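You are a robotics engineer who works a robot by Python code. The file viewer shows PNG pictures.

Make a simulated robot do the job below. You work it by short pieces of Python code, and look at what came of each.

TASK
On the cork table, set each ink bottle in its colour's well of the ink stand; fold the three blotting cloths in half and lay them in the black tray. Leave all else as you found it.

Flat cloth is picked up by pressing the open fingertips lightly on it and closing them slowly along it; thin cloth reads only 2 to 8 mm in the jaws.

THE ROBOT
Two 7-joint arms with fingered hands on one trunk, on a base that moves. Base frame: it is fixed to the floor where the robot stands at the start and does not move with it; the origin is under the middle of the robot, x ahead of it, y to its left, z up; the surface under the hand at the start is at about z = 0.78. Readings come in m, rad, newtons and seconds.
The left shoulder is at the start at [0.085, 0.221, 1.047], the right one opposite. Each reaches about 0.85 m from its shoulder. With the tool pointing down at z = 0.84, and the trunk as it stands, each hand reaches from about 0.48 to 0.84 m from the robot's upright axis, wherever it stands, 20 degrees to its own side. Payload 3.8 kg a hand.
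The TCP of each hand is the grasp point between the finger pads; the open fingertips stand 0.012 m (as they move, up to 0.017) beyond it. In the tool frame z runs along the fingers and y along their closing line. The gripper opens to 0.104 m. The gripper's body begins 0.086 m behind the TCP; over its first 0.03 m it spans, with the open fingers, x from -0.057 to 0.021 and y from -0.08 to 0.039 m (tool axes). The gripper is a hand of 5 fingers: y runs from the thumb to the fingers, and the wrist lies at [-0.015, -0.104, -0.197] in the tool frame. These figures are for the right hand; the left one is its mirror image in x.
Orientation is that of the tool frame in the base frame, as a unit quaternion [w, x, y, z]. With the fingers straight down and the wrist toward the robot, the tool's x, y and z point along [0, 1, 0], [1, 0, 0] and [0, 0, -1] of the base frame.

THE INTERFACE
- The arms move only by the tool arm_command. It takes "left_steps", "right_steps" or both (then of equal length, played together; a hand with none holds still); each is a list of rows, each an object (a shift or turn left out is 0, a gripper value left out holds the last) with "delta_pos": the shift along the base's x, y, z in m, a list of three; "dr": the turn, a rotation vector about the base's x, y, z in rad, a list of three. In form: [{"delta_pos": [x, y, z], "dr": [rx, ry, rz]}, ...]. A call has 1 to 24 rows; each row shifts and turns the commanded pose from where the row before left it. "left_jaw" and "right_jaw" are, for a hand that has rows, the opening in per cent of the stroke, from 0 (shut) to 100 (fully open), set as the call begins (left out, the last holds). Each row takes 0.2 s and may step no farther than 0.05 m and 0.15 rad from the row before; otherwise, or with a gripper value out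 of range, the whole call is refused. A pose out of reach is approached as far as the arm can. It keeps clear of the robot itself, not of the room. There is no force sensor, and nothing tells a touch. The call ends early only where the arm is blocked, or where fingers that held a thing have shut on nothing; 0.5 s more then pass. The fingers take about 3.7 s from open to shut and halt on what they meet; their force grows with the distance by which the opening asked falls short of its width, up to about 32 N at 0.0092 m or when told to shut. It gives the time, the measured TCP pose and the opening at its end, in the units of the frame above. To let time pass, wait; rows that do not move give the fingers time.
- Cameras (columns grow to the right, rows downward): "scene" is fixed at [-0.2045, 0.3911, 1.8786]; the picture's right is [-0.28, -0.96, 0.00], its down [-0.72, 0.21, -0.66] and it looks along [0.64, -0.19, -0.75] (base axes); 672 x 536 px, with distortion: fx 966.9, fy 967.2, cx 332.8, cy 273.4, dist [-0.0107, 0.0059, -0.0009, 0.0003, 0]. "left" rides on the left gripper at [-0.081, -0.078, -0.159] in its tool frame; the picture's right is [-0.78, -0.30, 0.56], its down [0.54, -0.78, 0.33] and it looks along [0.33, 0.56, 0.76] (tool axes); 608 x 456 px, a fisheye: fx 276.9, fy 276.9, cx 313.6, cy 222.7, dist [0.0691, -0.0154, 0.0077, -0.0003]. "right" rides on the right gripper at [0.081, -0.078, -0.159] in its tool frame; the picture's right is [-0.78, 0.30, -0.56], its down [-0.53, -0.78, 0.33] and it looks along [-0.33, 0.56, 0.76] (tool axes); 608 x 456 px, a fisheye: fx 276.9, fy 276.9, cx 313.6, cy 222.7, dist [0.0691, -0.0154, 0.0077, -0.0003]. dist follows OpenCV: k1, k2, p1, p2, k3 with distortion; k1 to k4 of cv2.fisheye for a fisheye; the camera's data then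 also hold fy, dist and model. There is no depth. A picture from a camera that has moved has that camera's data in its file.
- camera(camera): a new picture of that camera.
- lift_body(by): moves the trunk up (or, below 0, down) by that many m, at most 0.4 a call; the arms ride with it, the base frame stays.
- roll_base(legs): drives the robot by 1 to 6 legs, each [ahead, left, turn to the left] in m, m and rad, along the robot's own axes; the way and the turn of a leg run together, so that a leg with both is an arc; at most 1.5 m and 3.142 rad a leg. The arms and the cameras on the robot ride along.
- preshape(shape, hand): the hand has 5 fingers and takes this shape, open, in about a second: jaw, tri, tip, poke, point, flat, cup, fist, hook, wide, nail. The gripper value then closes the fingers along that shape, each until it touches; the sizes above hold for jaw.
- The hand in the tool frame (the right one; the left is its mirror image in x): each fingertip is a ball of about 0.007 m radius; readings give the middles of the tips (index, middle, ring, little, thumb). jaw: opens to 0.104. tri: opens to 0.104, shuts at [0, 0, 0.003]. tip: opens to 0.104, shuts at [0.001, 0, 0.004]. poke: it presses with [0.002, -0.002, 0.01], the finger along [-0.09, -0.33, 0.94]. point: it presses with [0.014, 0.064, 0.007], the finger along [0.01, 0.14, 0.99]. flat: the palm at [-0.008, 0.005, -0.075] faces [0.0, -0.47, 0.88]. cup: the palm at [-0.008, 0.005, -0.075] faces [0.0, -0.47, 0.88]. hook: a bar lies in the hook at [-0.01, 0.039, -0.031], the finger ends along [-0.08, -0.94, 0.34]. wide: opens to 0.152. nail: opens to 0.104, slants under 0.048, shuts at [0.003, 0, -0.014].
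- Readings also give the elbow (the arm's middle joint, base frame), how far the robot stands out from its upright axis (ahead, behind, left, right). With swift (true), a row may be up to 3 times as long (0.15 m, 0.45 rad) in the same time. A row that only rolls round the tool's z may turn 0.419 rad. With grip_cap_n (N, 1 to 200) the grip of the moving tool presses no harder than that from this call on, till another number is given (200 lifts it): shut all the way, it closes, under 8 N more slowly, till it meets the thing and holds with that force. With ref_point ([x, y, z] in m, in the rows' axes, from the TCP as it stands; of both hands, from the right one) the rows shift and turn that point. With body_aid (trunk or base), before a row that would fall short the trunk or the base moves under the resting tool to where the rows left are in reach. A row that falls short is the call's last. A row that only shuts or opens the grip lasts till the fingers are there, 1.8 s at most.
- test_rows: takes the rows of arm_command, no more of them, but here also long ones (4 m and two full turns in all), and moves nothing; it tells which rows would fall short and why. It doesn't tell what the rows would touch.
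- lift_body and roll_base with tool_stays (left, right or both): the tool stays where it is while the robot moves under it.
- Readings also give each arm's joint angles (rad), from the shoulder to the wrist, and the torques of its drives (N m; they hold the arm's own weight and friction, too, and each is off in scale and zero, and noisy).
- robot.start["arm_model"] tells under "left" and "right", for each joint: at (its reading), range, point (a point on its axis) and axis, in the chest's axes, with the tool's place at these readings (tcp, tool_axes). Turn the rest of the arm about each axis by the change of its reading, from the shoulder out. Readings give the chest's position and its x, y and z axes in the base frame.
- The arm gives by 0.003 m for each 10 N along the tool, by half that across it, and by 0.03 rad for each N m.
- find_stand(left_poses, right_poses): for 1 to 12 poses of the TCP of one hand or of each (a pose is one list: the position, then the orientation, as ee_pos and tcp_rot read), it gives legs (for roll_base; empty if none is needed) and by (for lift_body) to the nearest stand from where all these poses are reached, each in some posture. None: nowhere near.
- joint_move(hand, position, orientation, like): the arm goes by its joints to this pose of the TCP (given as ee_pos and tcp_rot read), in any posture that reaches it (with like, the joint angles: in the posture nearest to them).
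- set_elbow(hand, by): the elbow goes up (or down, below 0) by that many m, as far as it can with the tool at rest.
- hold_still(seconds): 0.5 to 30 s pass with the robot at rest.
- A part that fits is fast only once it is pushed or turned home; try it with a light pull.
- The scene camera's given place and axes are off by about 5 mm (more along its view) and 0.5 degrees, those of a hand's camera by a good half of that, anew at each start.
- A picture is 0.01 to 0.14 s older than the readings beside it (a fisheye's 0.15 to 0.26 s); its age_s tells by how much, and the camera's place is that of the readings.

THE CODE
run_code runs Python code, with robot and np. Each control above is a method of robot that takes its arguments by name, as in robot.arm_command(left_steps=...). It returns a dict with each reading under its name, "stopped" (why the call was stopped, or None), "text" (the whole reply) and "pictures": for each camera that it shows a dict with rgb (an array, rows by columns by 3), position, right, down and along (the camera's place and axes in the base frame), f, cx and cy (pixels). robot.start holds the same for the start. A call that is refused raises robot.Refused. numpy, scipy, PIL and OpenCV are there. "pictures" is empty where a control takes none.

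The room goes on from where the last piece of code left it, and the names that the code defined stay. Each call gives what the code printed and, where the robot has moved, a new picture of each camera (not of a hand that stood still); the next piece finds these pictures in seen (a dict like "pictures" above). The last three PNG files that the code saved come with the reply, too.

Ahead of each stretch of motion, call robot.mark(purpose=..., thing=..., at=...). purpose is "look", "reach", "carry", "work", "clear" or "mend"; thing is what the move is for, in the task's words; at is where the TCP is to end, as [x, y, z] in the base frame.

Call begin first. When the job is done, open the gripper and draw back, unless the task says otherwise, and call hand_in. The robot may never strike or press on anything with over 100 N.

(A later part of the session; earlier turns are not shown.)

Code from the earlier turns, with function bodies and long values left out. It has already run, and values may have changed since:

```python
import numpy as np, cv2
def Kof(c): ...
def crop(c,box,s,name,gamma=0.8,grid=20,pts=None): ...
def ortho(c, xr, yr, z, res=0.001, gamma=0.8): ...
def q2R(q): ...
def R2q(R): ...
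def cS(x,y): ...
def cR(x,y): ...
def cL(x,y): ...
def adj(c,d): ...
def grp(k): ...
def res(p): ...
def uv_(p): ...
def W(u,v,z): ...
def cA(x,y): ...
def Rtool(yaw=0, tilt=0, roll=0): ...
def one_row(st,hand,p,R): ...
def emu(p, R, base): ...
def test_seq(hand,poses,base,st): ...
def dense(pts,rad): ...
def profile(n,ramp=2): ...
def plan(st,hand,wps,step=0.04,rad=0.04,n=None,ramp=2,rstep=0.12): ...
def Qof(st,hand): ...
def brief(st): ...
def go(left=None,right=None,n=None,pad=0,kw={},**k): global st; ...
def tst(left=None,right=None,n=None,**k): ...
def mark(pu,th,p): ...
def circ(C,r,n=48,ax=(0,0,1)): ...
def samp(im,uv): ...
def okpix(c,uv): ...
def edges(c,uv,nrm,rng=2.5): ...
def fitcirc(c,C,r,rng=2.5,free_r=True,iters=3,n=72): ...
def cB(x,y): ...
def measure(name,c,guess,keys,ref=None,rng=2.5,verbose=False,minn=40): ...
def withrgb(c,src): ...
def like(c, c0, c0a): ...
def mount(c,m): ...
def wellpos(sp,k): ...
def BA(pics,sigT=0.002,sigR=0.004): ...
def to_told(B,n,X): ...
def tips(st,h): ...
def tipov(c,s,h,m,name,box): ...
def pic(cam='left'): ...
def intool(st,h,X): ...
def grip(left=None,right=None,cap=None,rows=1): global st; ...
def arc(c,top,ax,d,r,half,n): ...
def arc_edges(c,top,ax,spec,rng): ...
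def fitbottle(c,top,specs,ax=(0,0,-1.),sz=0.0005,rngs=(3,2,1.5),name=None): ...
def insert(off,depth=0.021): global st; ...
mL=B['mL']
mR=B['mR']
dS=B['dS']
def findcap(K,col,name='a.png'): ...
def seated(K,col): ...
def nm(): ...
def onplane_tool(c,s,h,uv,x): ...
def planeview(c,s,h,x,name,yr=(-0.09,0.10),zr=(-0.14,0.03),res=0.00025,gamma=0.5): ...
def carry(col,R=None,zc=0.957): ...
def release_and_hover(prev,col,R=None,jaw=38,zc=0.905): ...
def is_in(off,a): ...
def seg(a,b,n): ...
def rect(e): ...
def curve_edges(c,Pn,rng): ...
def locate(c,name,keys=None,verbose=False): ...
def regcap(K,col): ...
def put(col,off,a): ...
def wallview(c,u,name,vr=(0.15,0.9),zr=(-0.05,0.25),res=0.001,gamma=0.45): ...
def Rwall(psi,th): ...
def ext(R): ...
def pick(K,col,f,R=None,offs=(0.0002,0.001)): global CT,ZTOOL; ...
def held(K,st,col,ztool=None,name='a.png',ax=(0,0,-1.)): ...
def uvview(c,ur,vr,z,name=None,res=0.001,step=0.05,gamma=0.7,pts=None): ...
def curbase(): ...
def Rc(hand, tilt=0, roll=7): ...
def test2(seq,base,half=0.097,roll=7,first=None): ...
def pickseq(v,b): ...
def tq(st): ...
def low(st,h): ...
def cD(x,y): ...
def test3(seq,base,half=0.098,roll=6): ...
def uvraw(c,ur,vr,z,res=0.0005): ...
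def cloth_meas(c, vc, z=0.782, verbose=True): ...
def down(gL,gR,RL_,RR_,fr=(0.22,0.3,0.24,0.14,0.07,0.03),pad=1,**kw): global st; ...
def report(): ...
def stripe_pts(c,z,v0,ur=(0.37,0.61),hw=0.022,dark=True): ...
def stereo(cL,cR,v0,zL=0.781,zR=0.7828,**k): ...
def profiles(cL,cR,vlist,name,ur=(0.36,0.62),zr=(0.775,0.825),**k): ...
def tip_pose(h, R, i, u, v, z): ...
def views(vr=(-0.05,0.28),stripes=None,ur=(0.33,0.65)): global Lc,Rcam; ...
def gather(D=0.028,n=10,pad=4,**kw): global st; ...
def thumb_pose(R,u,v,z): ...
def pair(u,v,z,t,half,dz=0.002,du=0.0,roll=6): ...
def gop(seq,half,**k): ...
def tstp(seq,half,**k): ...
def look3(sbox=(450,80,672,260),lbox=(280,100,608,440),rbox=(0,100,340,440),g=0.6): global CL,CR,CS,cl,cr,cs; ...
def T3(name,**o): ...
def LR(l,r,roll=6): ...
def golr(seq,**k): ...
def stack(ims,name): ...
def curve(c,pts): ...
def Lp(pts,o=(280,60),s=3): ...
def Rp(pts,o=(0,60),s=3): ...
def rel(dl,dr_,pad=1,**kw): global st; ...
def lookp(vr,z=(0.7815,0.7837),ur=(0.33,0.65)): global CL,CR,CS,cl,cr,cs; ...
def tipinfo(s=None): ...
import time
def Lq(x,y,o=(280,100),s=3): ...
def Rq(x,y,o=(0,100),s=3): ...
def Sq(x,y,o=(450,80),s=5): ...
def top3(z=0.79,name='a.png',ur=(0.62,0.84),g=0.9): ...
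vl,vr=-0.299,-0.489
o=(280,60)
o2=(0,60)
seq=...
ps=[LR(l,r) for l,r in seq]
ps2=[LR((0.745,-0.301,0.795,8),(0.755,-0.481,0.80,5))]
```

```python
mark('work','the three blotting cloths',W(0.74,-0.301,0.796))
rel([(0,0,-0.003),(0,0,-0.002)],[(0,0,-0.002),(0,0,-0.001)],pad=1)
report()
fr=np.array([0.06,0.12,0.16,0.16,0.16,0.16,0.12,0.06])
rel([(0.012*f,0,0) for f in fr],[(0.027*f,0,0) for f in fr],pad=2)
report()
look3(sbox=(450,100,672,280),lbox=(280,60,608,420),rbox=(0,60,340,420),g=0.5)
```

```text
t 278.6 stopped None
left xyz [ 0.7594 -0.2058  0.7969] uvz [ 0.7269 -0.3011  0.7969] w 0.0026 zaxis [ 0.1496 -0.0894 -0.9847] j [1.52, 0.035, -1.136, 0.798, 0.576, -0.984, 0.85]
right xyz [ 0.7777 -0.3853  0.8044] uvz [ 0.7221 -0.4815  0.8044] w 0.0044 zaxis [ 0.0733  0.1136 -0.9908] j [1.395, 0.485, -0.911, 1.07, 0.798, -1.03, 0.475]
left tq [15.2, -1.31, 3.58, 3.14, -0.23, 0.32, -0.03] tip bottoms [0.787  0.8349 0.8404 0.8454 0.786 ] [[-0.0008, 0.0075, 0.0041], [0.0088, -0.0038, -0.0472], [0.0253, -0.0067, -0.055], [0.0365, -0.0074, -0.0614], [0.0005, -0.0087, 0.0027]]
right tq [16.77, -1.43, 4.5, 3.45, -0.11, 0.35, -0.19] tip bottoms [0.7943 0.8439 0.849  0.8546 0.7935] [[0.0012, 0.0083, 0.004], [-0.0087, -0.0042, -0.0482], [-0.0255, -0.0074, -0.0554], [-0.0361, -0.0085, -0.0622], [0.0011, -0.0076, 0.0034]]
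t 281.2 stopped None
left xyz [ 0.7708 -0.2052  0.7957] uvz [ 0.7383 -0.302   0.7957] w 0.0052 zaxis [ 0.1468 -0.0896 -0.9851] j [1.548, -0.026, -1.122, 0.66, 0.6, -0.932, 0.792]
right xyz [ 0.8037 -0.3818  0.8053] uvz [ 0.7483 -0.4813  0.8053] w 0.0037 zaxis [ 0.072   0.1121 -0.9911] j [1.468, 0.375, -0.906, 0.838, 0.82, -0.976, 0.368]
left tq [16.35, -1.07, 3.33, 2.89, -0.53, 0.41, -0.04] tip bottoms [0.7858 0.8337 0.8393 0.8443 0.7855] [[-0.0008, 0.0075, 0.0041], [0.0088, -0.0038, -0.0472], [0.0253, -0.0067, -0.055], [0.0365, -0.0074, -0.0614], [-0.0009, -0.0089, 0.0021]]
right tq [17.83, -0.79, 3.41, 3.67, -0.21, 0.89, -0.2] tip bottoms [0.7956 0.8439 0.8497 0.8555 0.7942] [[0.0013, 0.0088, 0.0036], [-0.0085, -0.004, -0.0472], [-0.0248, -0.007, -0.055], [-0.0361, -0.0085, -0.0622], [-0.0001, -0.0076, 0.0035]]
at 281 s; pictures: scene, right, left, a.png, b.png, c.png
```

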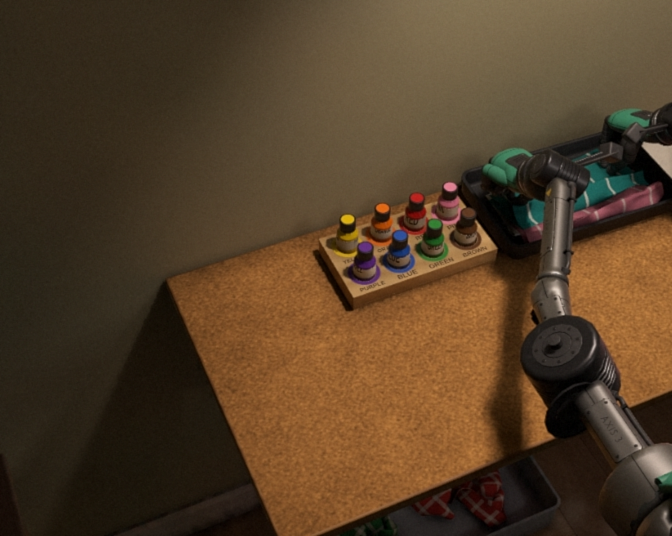

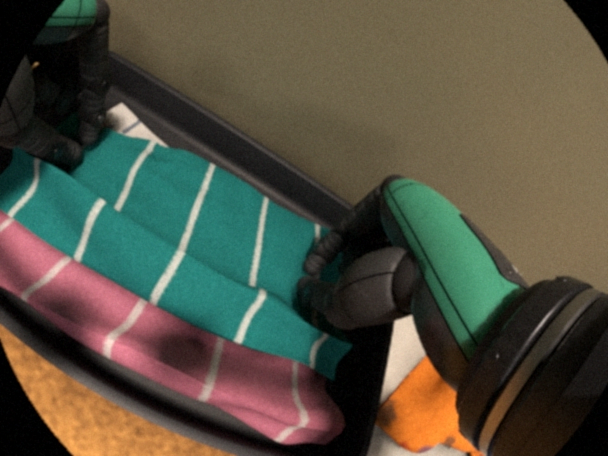

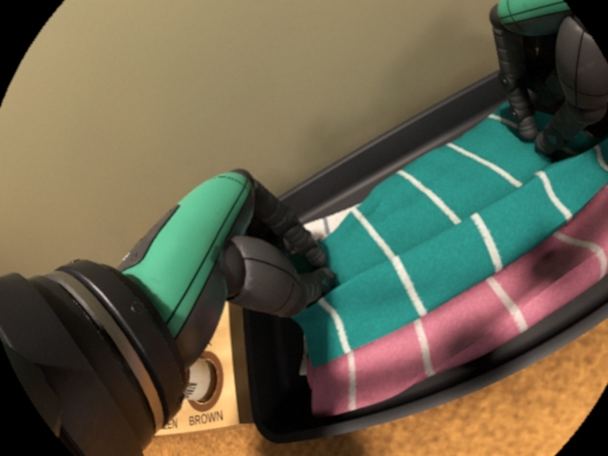

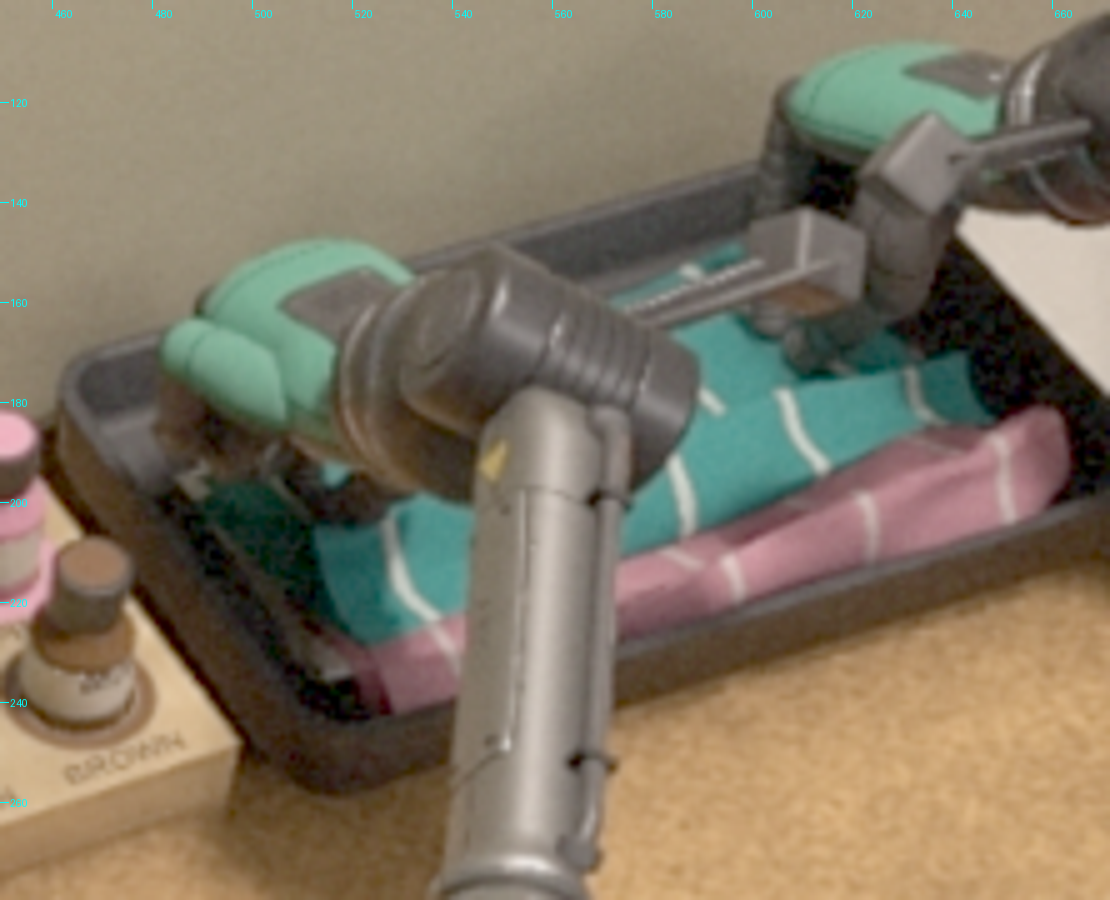

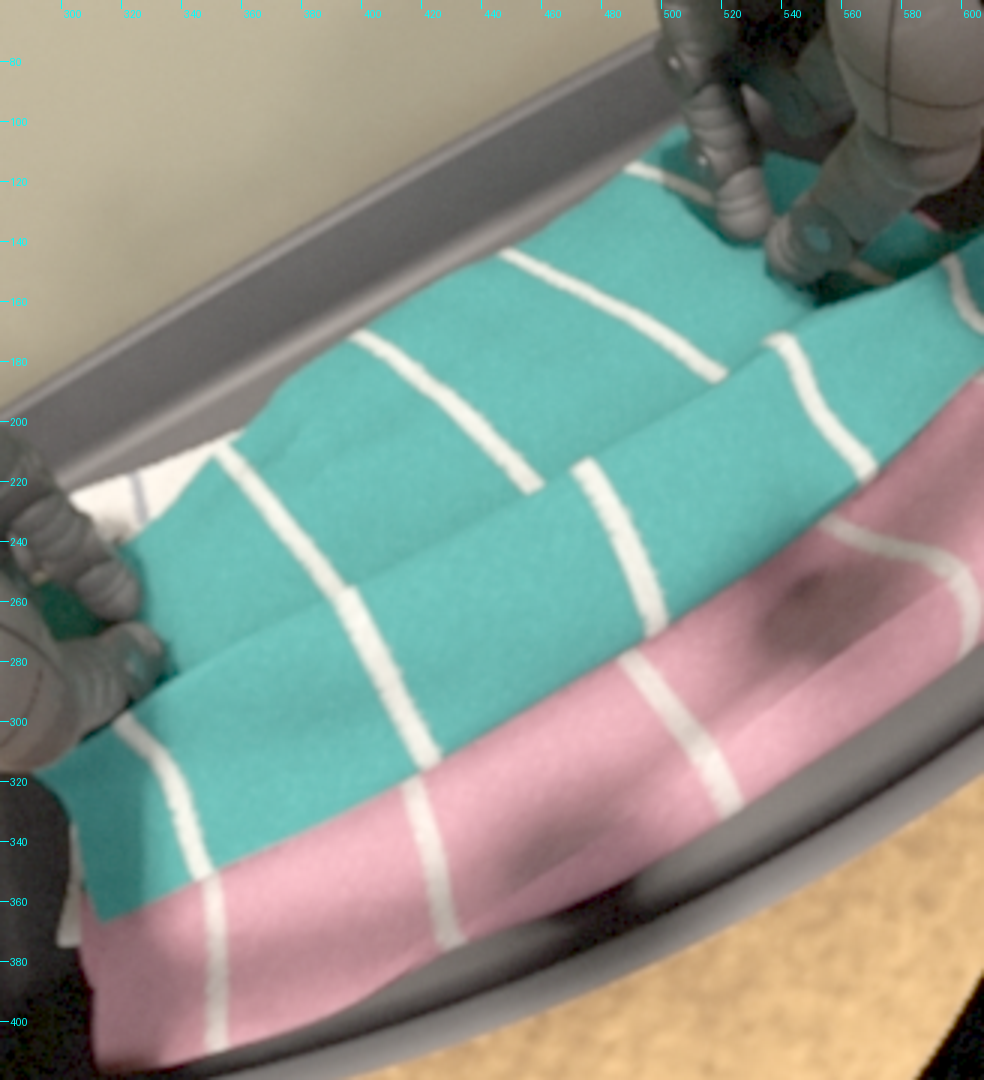

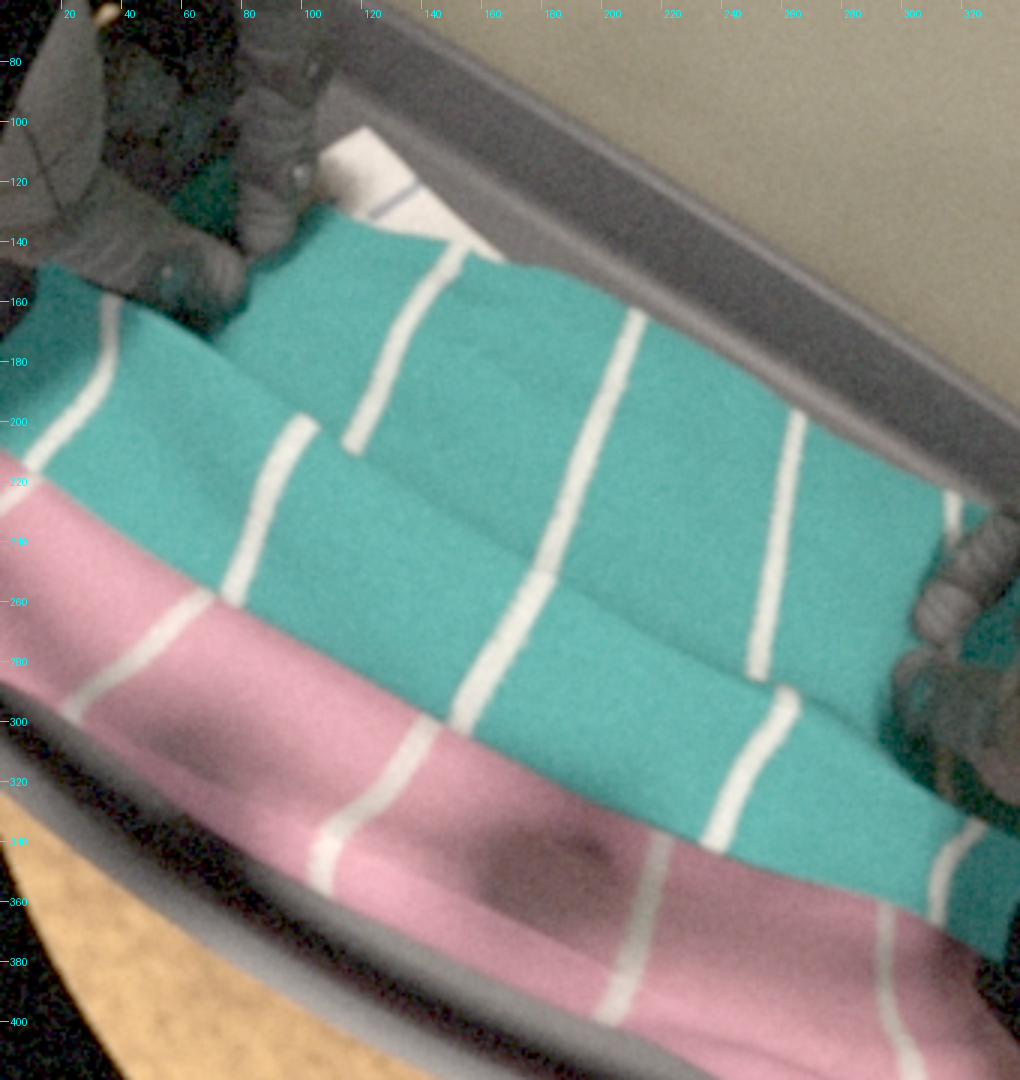

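```python
for nm_,l,r in [('s2 end',(220,445),(463,243)),('s3 end',(357,333),(640,313)),('s4 end',(503,251),(799,412)),('s5 end',(628,166),(953,492)),
  ('s1 crest',(122,716),(113,297)),('s2 crest',(347,590),(305,418)),('s3 crest',(583,462),(546,575)),('s4 crest',(778,338),(786,692)),('s5 crest',(950,257),(980,822)),
  ('s1 near',(204,877),(30,470)),('s2 near',(432,767),(233,603)),('s3 near',(657,632),(460,733)),('s4 near',(868,474),(714,850)),
  ('pink s2 near',(452,947),(70,718)),('pink s3 near',(733,813),(322,893)),('pink s4 near',(968,655),(606,1020)),('pink s3 under teal',(628,655),(430,722)),('pink s4 under teal',(825,520),(662,835))]:
    T3(nm_,l=Lq(*l,o),r=Rq(*r,o2))
top3(0.80,g=0.6)
```

```text
s2 end [[ 0.7764 -0.3408  0.7973]] [0.0063 0.0063]
s3 end [[ 0.7884 -0.3855  0.7943]] [0.0063 0.0063]
s4 end [[ 0.7947 -0.4329  0.7857]] [0.0061 0.0061]
s5 end [[ 0.8045 -0.4838  0.7788]] [0.0059 0.0059]
s1 crest [[ 0.7071 -0.3067  0.8225]] [0.0055 0.0055]
s2 crest [[ 0.7082 -0.3544  0.8242]] [0.0056 0.0056]
s3 crest [[ 0.7113 -0.4033  0.8146]] [0.0049 0.0049]
s4 crest [[ 0.7155 -0.4538  0.8081]] [0.0053 0.0053]
s5 crest [[ 0.7133 -0.51    0.7957]] [0.0044 0.0044]
s1 near [[ 0.6764 -0.3079  0.8077]] [0.005 0.005]
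s2 near [[ 0.6807 -0.3527  0.7966]] [0.005 0.005]
s3 near [[ 0.6834 -0.4017  0.7925]] [0.0045 0.0045]
s4 near [[ 0.6855 -0.4553  0.794 ]] [0.0038 0.0038]
pink s2 near [[ 0.6478 -0.3456  0.8122]] [0.0043 0.0043]
pink s3 near [[ 0.6466 -0.3944  0.8032]] [0.0037 0.0037]
pink s4 near [[ 0.6472 -0.4482  0.7932]] [0.0039 0.0039]
pink s3 under teal [[ 0.6831 -0.3954  0.7895]] [0.0043 0.0043]
pink s4 under teal [[ 0.6854 -0.4461  0.7851]] [0.0038 0.0038]
at 281 s; pictures: a.png
```

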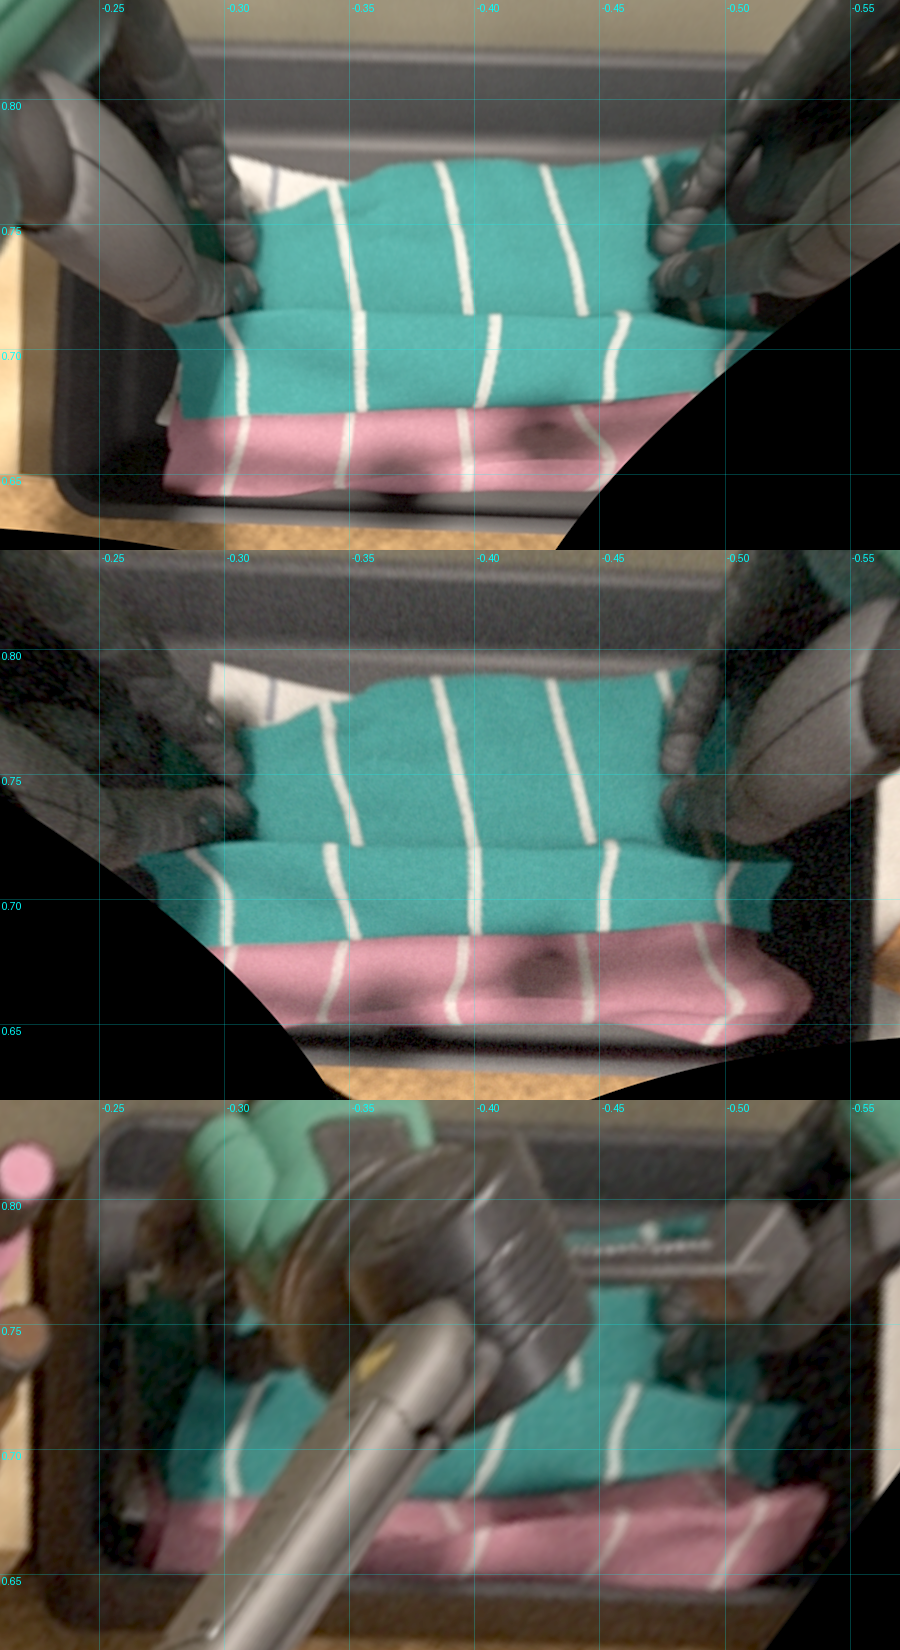

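```python
mark('work','teal blotting cloth',W(0.675,-0.302,0.834))
seq=[((0.737,-0.302,0.812,7),(0.746,-0.482,0.82,5)),
     ((0.72,-0.302,0.818,6),(0.724,-0.482,0.824,4)),
     ((0.698,-0.302,0.825,5),(0.702,-0.482,0.829,4)),
     ((0.678,-0.302,0.835,5),(0.682,-0.482,0.838,4)),
     ((0.667,-0.302,0.856,6),(0.67,-0.482,0.859,5)),
     ((0.655,-0.302,0.885,8),(0.657,-0.482,0.887,8))]
ps=[LR(l,r) for l,r in seq]
if tst(left=[p[0] for p in ps],right=[p[1] for p in ps],step=0.009):
    golr(seq,step=0.009,pad=2)
    report(); time.sleep(0.5)
    look3(sbox=(450,100,672,280),lbox=(280,80,608,440),rbox=(0,80,340,440),g=0.5)
```

```text
17 rows: every row is in reach
t 285.2 stopped None
left xyz [ 0.6902 -0.2148  0.8834] uvz [ 0.6571 -0.3012  0.8834] w 0.0048 zaxis [ 0.149  -0.0841 -0.9853] j [1.545, 0.239, -1.11, 1.332, 0.6, -1.328, 0.99]
right xyz [ 0.7147 -0.3941  0.884 ] uvz [ 0.6585 -0.4822  0.884 ] w 0.0041 zaxis [ 0.1231  0.1201 -0.9851] j [1.36, 0.705, -0.848, 1.536, 0.805, -1.23, 0.639]
left tq [16.39, -1.69, 6.53, 3.12, -0.6, 0.49, -0.02] tip bottoms [0.8744 0.9215 0.9281 0.9322 0.873 ] [[-0.0016, 0.0094, 0.0035], [0.0088, -0.0038, -0.0472], [0.0252, -0.0069, -0.056], [0.0365, -0.0074, -0.0614], [-0.0002, -0.0102, 0.002]]
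right tq [16.57, -0.74, 6.77, 3.18, -0.28, 0.88, -0.22] tip bottoms [0.8748 0.9221 0.9277 0.9334 0.8726] [[0.0013, 0.0088, 0.0036], [-0.0085, -0.004, -0.0472], [-0.0248, -0.007, -0.055], [-0.0361, -0.0085, -0.0622], [0.0004, -0.0096, 0.0032]]
at 285 s; pictures: scene, right, left, a.png, b.png, c.png
```

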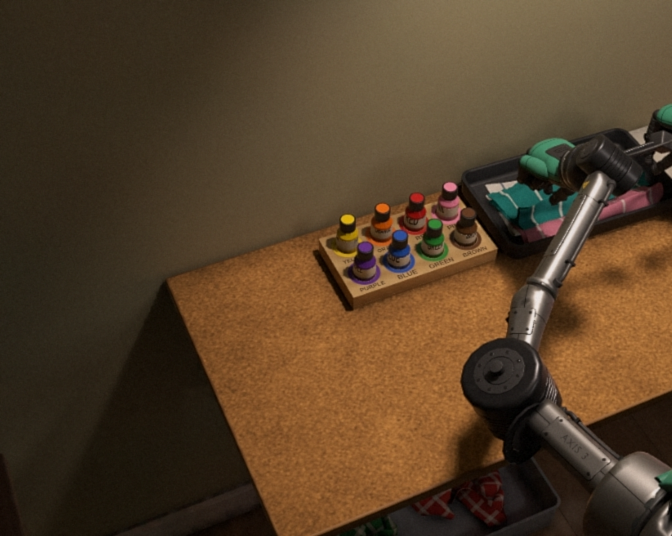

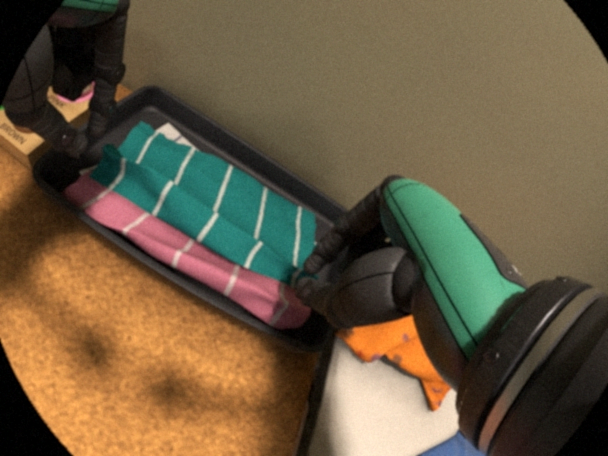

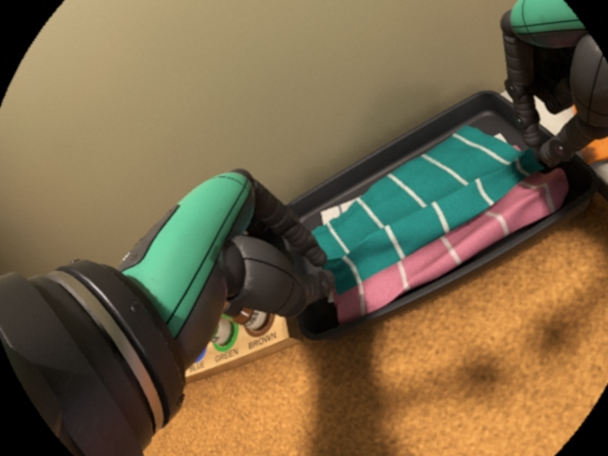

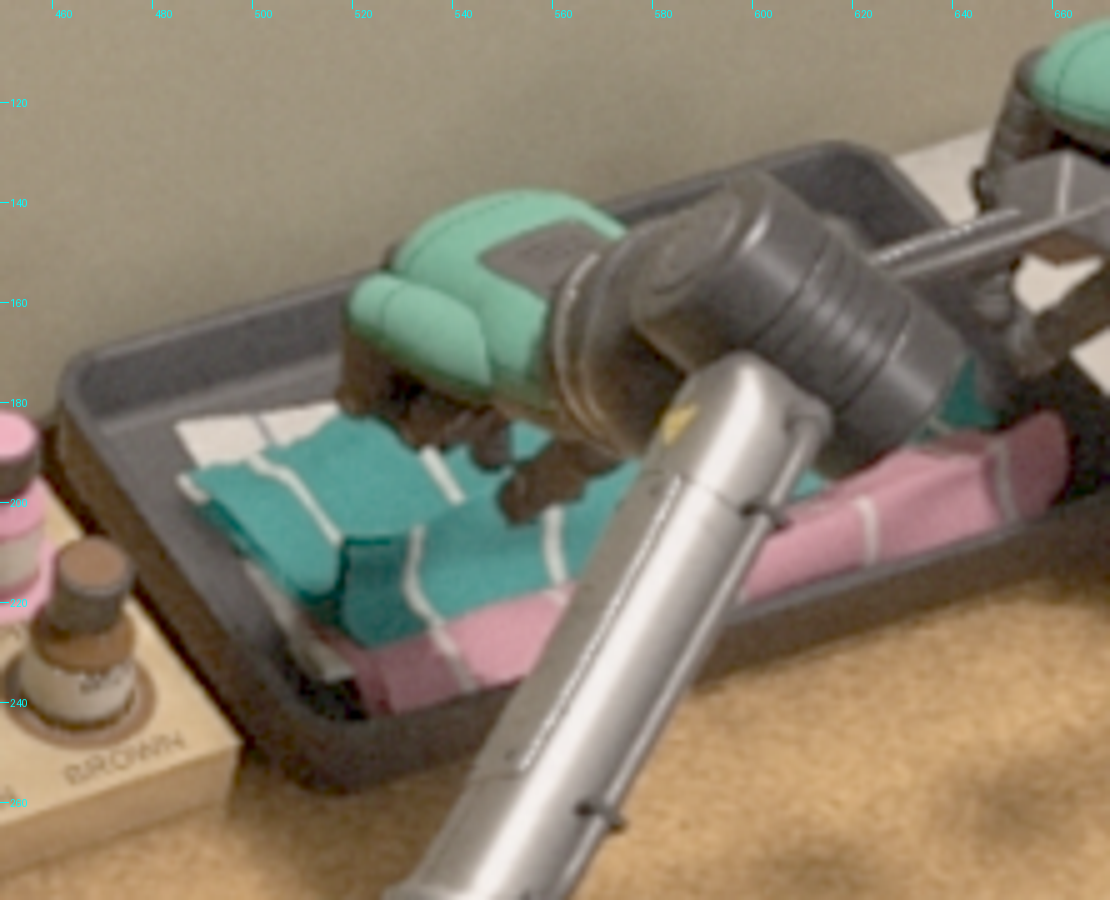

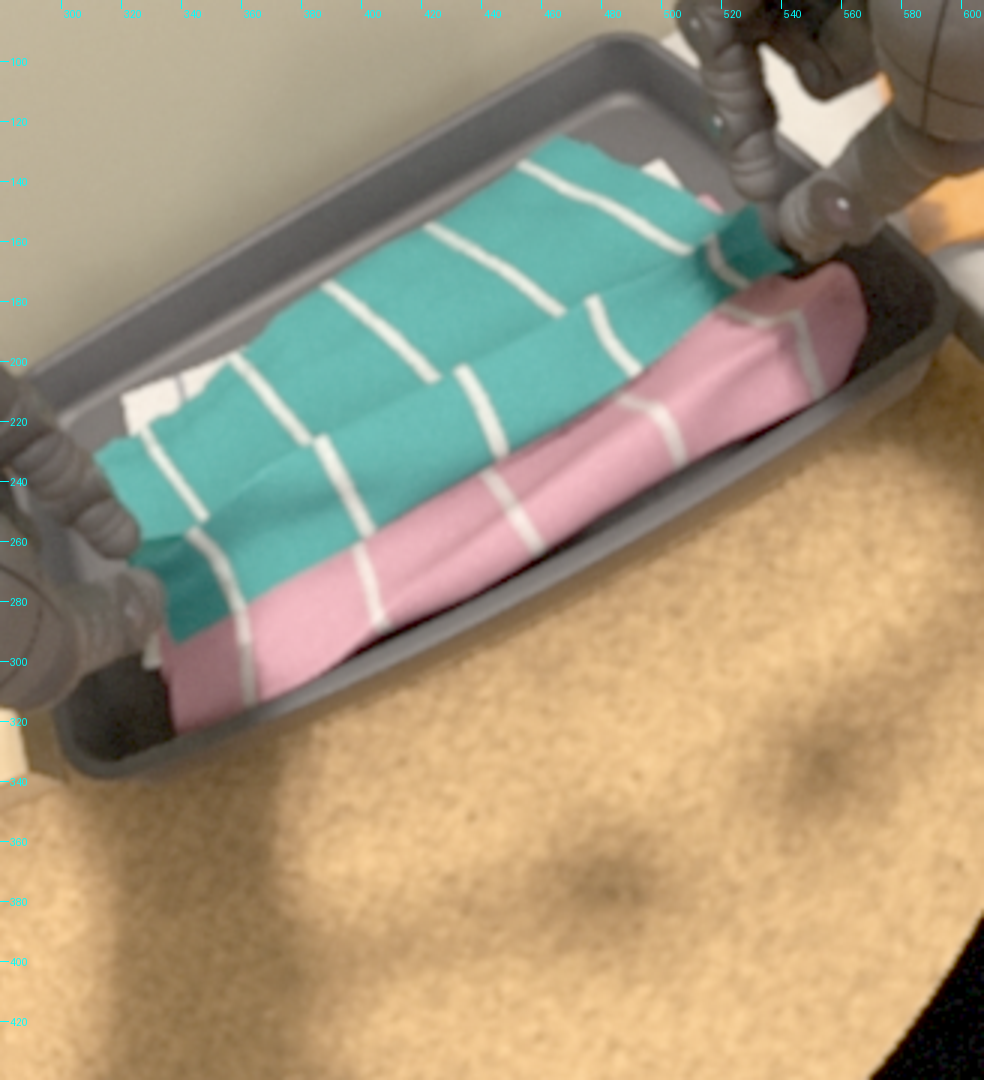

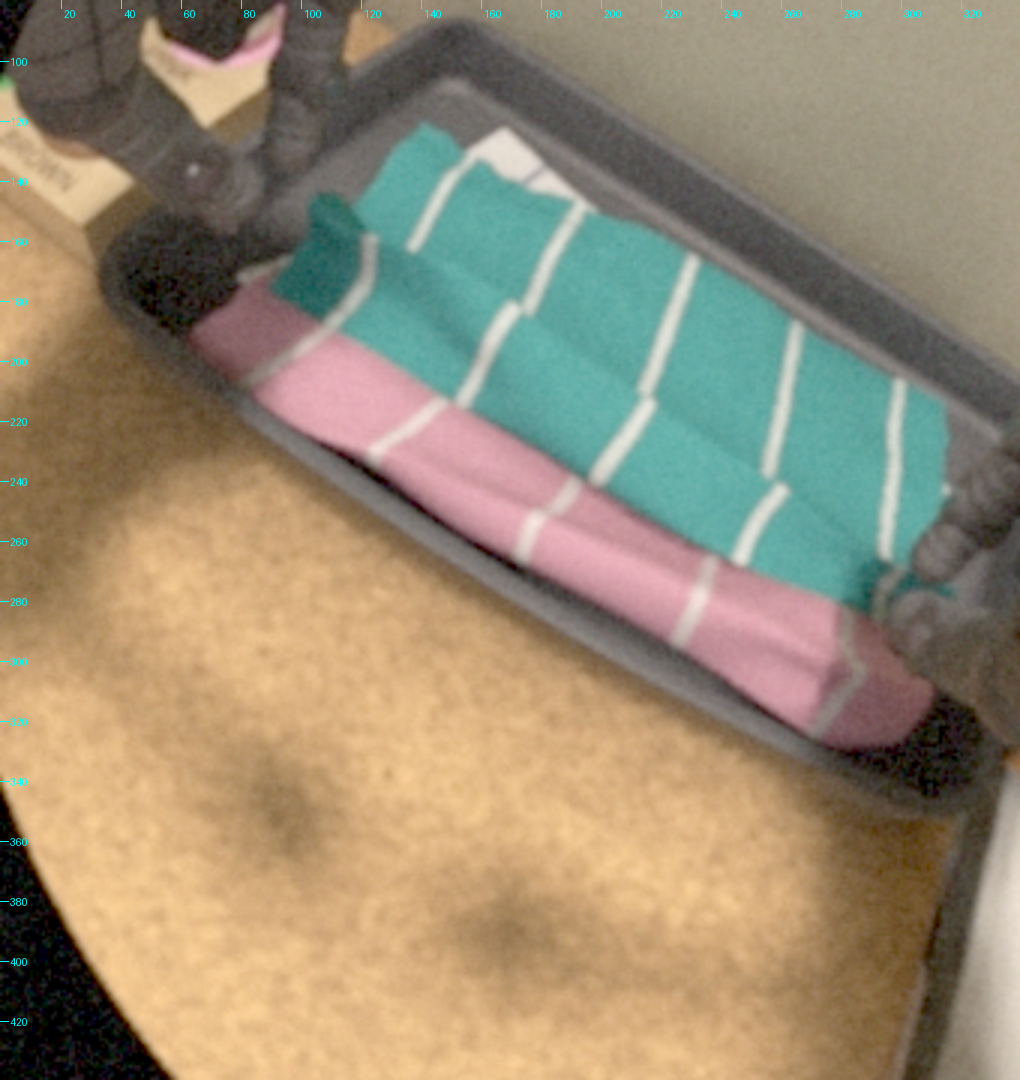

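```python
def avgpic(cam,n=4):
    ps_=[pic(cam) for _ in range(n)]; c=dict(ps_[0]); c['rgb']=np.mean([p['rgb'].astype(float) for p in ps_],axis=0).astype(np.uint8); return c
cl=avgpic('left'); cr=avgpic('right'); cs=avgpic('scene')
CL=mount(cl,mL); CR=mount(cr,mR); CS=adj(cs,dS)
top3(0.80,g=0.6)
crop(cs,(478,175,548,250),15,'b.png',gamma=0.45,grid=10)
crop(cl,(440,110,590,230),8,'c.png',gamma=0.5,grid=10)
```

```text
at 285 s; pictures: a.png, b.png, c.png
```

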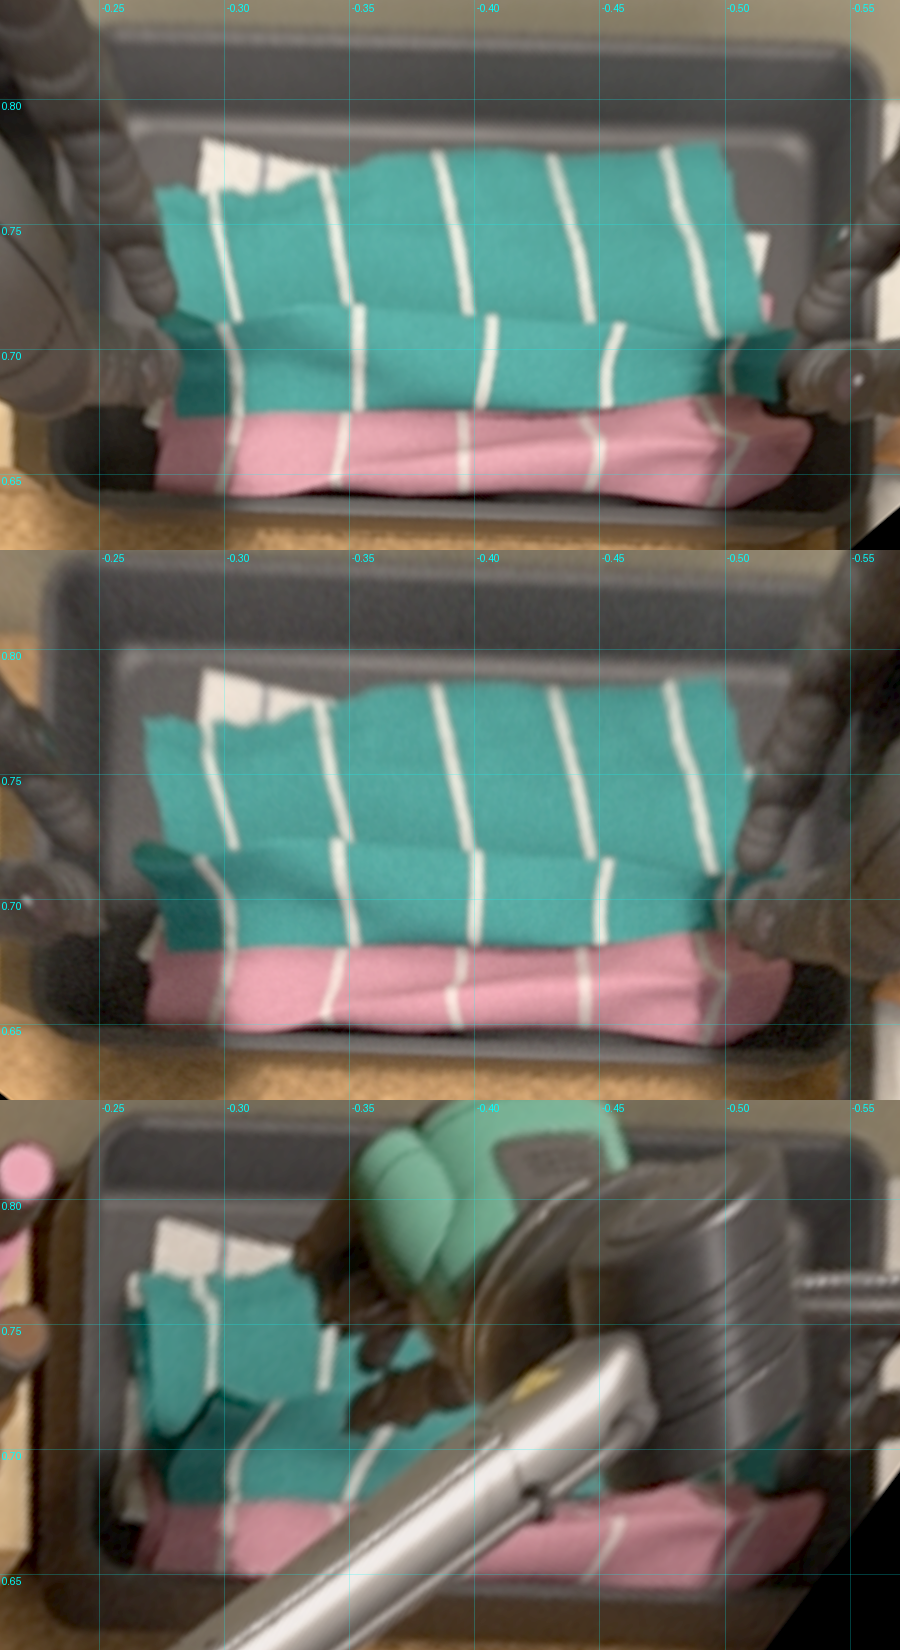

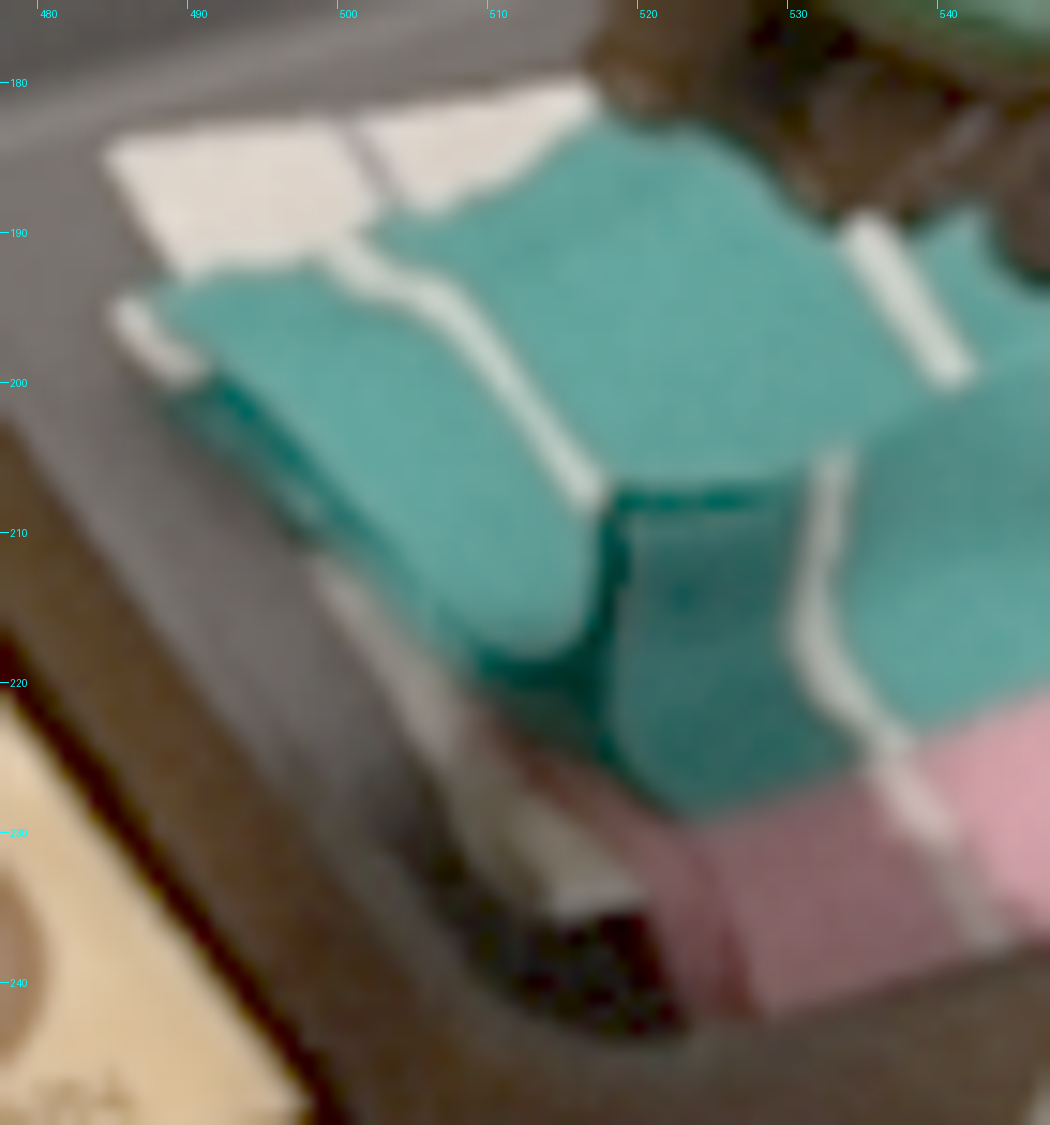

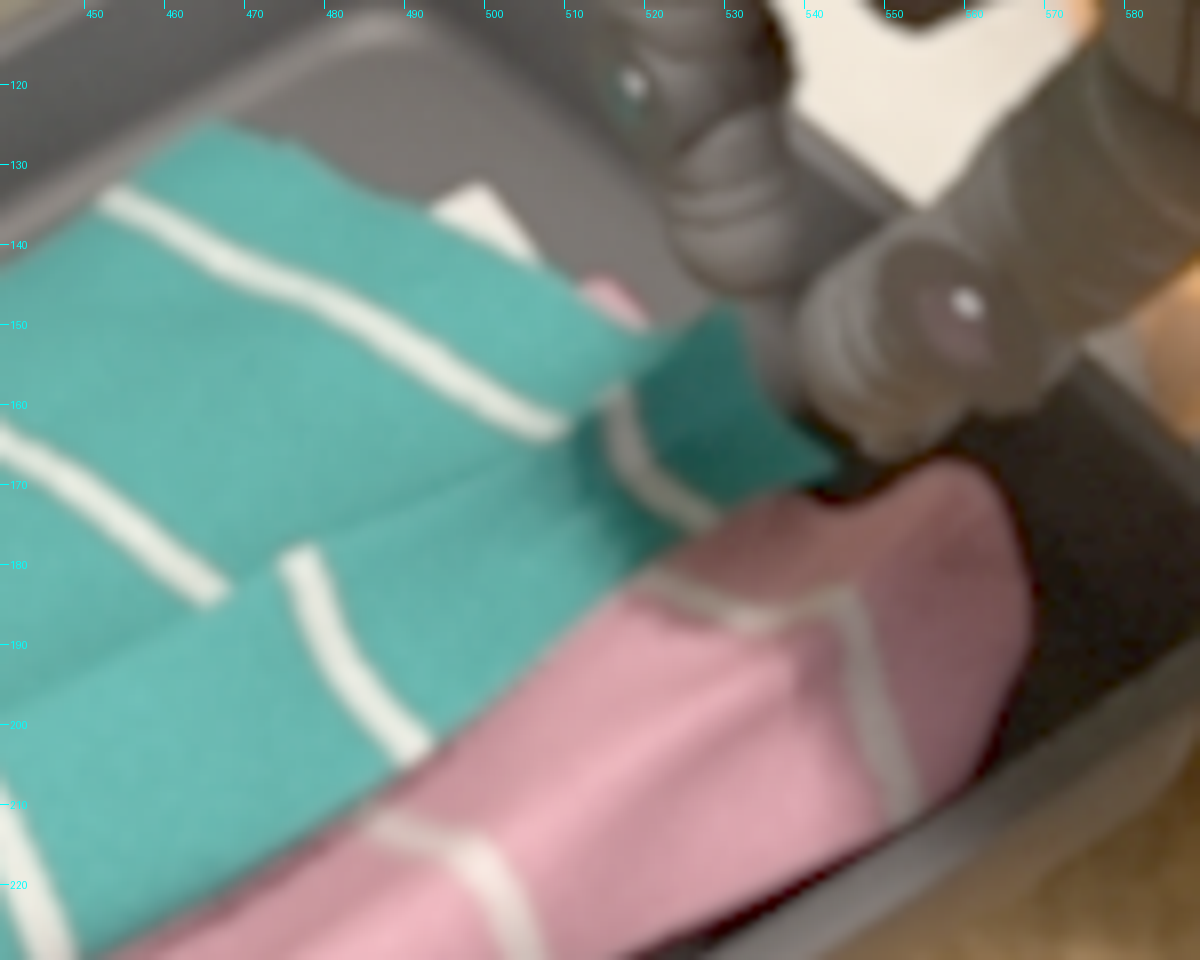

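```python
def idxpose(h,u,v,zb,tilt,off):
    R=Rc(h,tilt,6); return (W(u,v,zb+0.007)-R@np.array(off),R)
off=(0,0.054,0.0035)
pl=[(0.728,0.85),(0.728,0.80),(0.70,0.802),(0.68,0.809),(0.668,0.816)]
pr=[(0.728,0.852),(0.728,0.805),(0.70,0.806),(0.68,0.812),(0.668,0.82)]
for T in (-12,-10,-8):
    PL=[idxpose('left',u,-0.305,z,T,off) for u,z in pl]; PR=[idxpose('right',u,-0.492,z,T,off) for u,z in pr]
    print(T,tst(left=PL,right=PR,step=0.02), np.round(uv_(PL[1][0]),3), np.round(uv_(PL[1][0]+PL[1][1]@np.array([0,-0.055,0.003])),3))
```

```text
20 rows: every row is in reach
-12 True [[ 0.676 -0.305  0.822]] [[ 0.621 -0.305  0.83 ]]
17 rows: every row is in reach
-10 True [[ 0.675 -0.305  0.82 ]] [[ 0.621 -0.305  0.826]]
16 rows: every row is in reach
-8 True [[ 0.675 -0.305  0.818]] [[ 0.62  -0.305  0.823]]
at 285 s; pictures: scene
```

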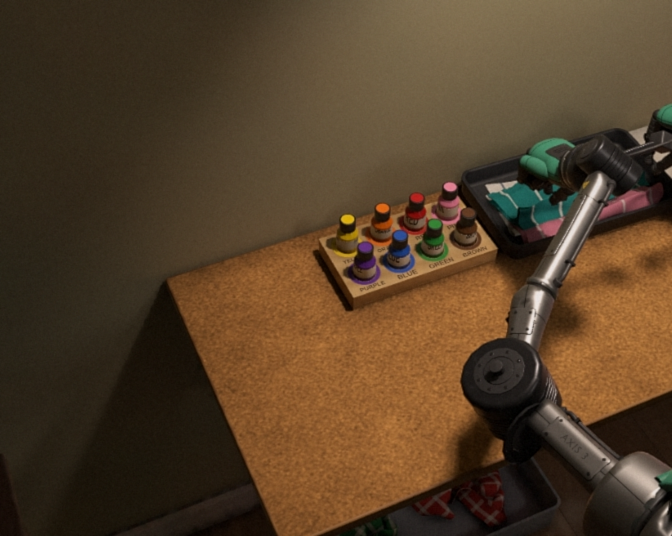

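```python
T=-12
mark('reach','teal blotting cloth',W(0.676,-0.305,0.822))
PL=[idxpose('left',u,-0.305,z,t,off) for u,z,t in [(0.722,0.866,-4),(0.729,0.848,T),(0.728,0.801,T)]]
PR=[idxpose('right',u,-0.492,z,t,off) for u,z,t in [(0.722,0.868,-4),(0.729,0.85,T),(0.728,0.806,T)]]
go(left=PL[:2],right=PR[:2],n=12,kw=dict(left_jaw=90,right_jaw=90))
tipinfo()
go(left=PL[2:],right=PR[2:],n=6,pad=2)
report(); tipinfo()
look3(sbox=(450,100,672,280),lbox=(260,60,608,420),rbox=(0,60,360,420),g=0.5)
```

```text
l w0.0955 i(0.7274 0.8478) t(0.6221 0.8706) d-22.7 tilt-11.7
r w0.0955 i(0.7279 0.8508) t(0.6216 0.8739) d-23.1 tilt-11.8
t 289.7 stopped None
left xyz [ 0.71   -0.2158  0.8228] uvz [ 0.6766 -0.3047  0.8228] w 0.0955 zaxis [-0.1881 -0.1313 -0.9733] j [1.681, -0.026, -1.196, 0.646, 0.981, -1.262, 0.698]
right xyz [ 0.7337 -0.4019  0.8274] uvz [ 0.6763 -0.4923  0.8274] w 0.0955 zaxis [-0.2183  0.0745 -0.973 ] j [1.499, 0.459, -0.885, 0.988, 0.946, -1.374, 0.386]
left tq [17.9, -1.02, 4.13, 3.37, -0.29, 0.39, -0.01] tip bottoms [0.8011 0.8616 0.8691 0.8733 0.8239] [[0.0004, 0.0534, 0.0038], [0.0088, -0.0038, -0.0472], [0.0252, -0.0069, -0.056], [0.0365, -0.0074, -0.0614], [0.0003, -0.0544, 0.0031]]
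right tq [19.48, -0.41, 5.28, 3.81, -0.04, 0.68, -0.21] tip bottoms [0.8054 0.8663 0.8729 0.8791 0.8289] [[-0.0001, 0.0532, 0.004], [-0.0085, -0.004, -0.0472], [-0.0248, -0.007, -0.055], [-0.0361, -0.0085, -0.0622], [-0.0006, -0.0556, 0.0031]]
l w0.0955 i(0.7281 0.8011) t(0.6227 0.8239) d-22.7 tilt-11.7
r w0.0955 i(0.7275 0.8054) t(0.6213 0.8289) d-23.5 tilt-11.9
at 290 s; pictures: scene, right, left, a.png, b.png, c.png
```

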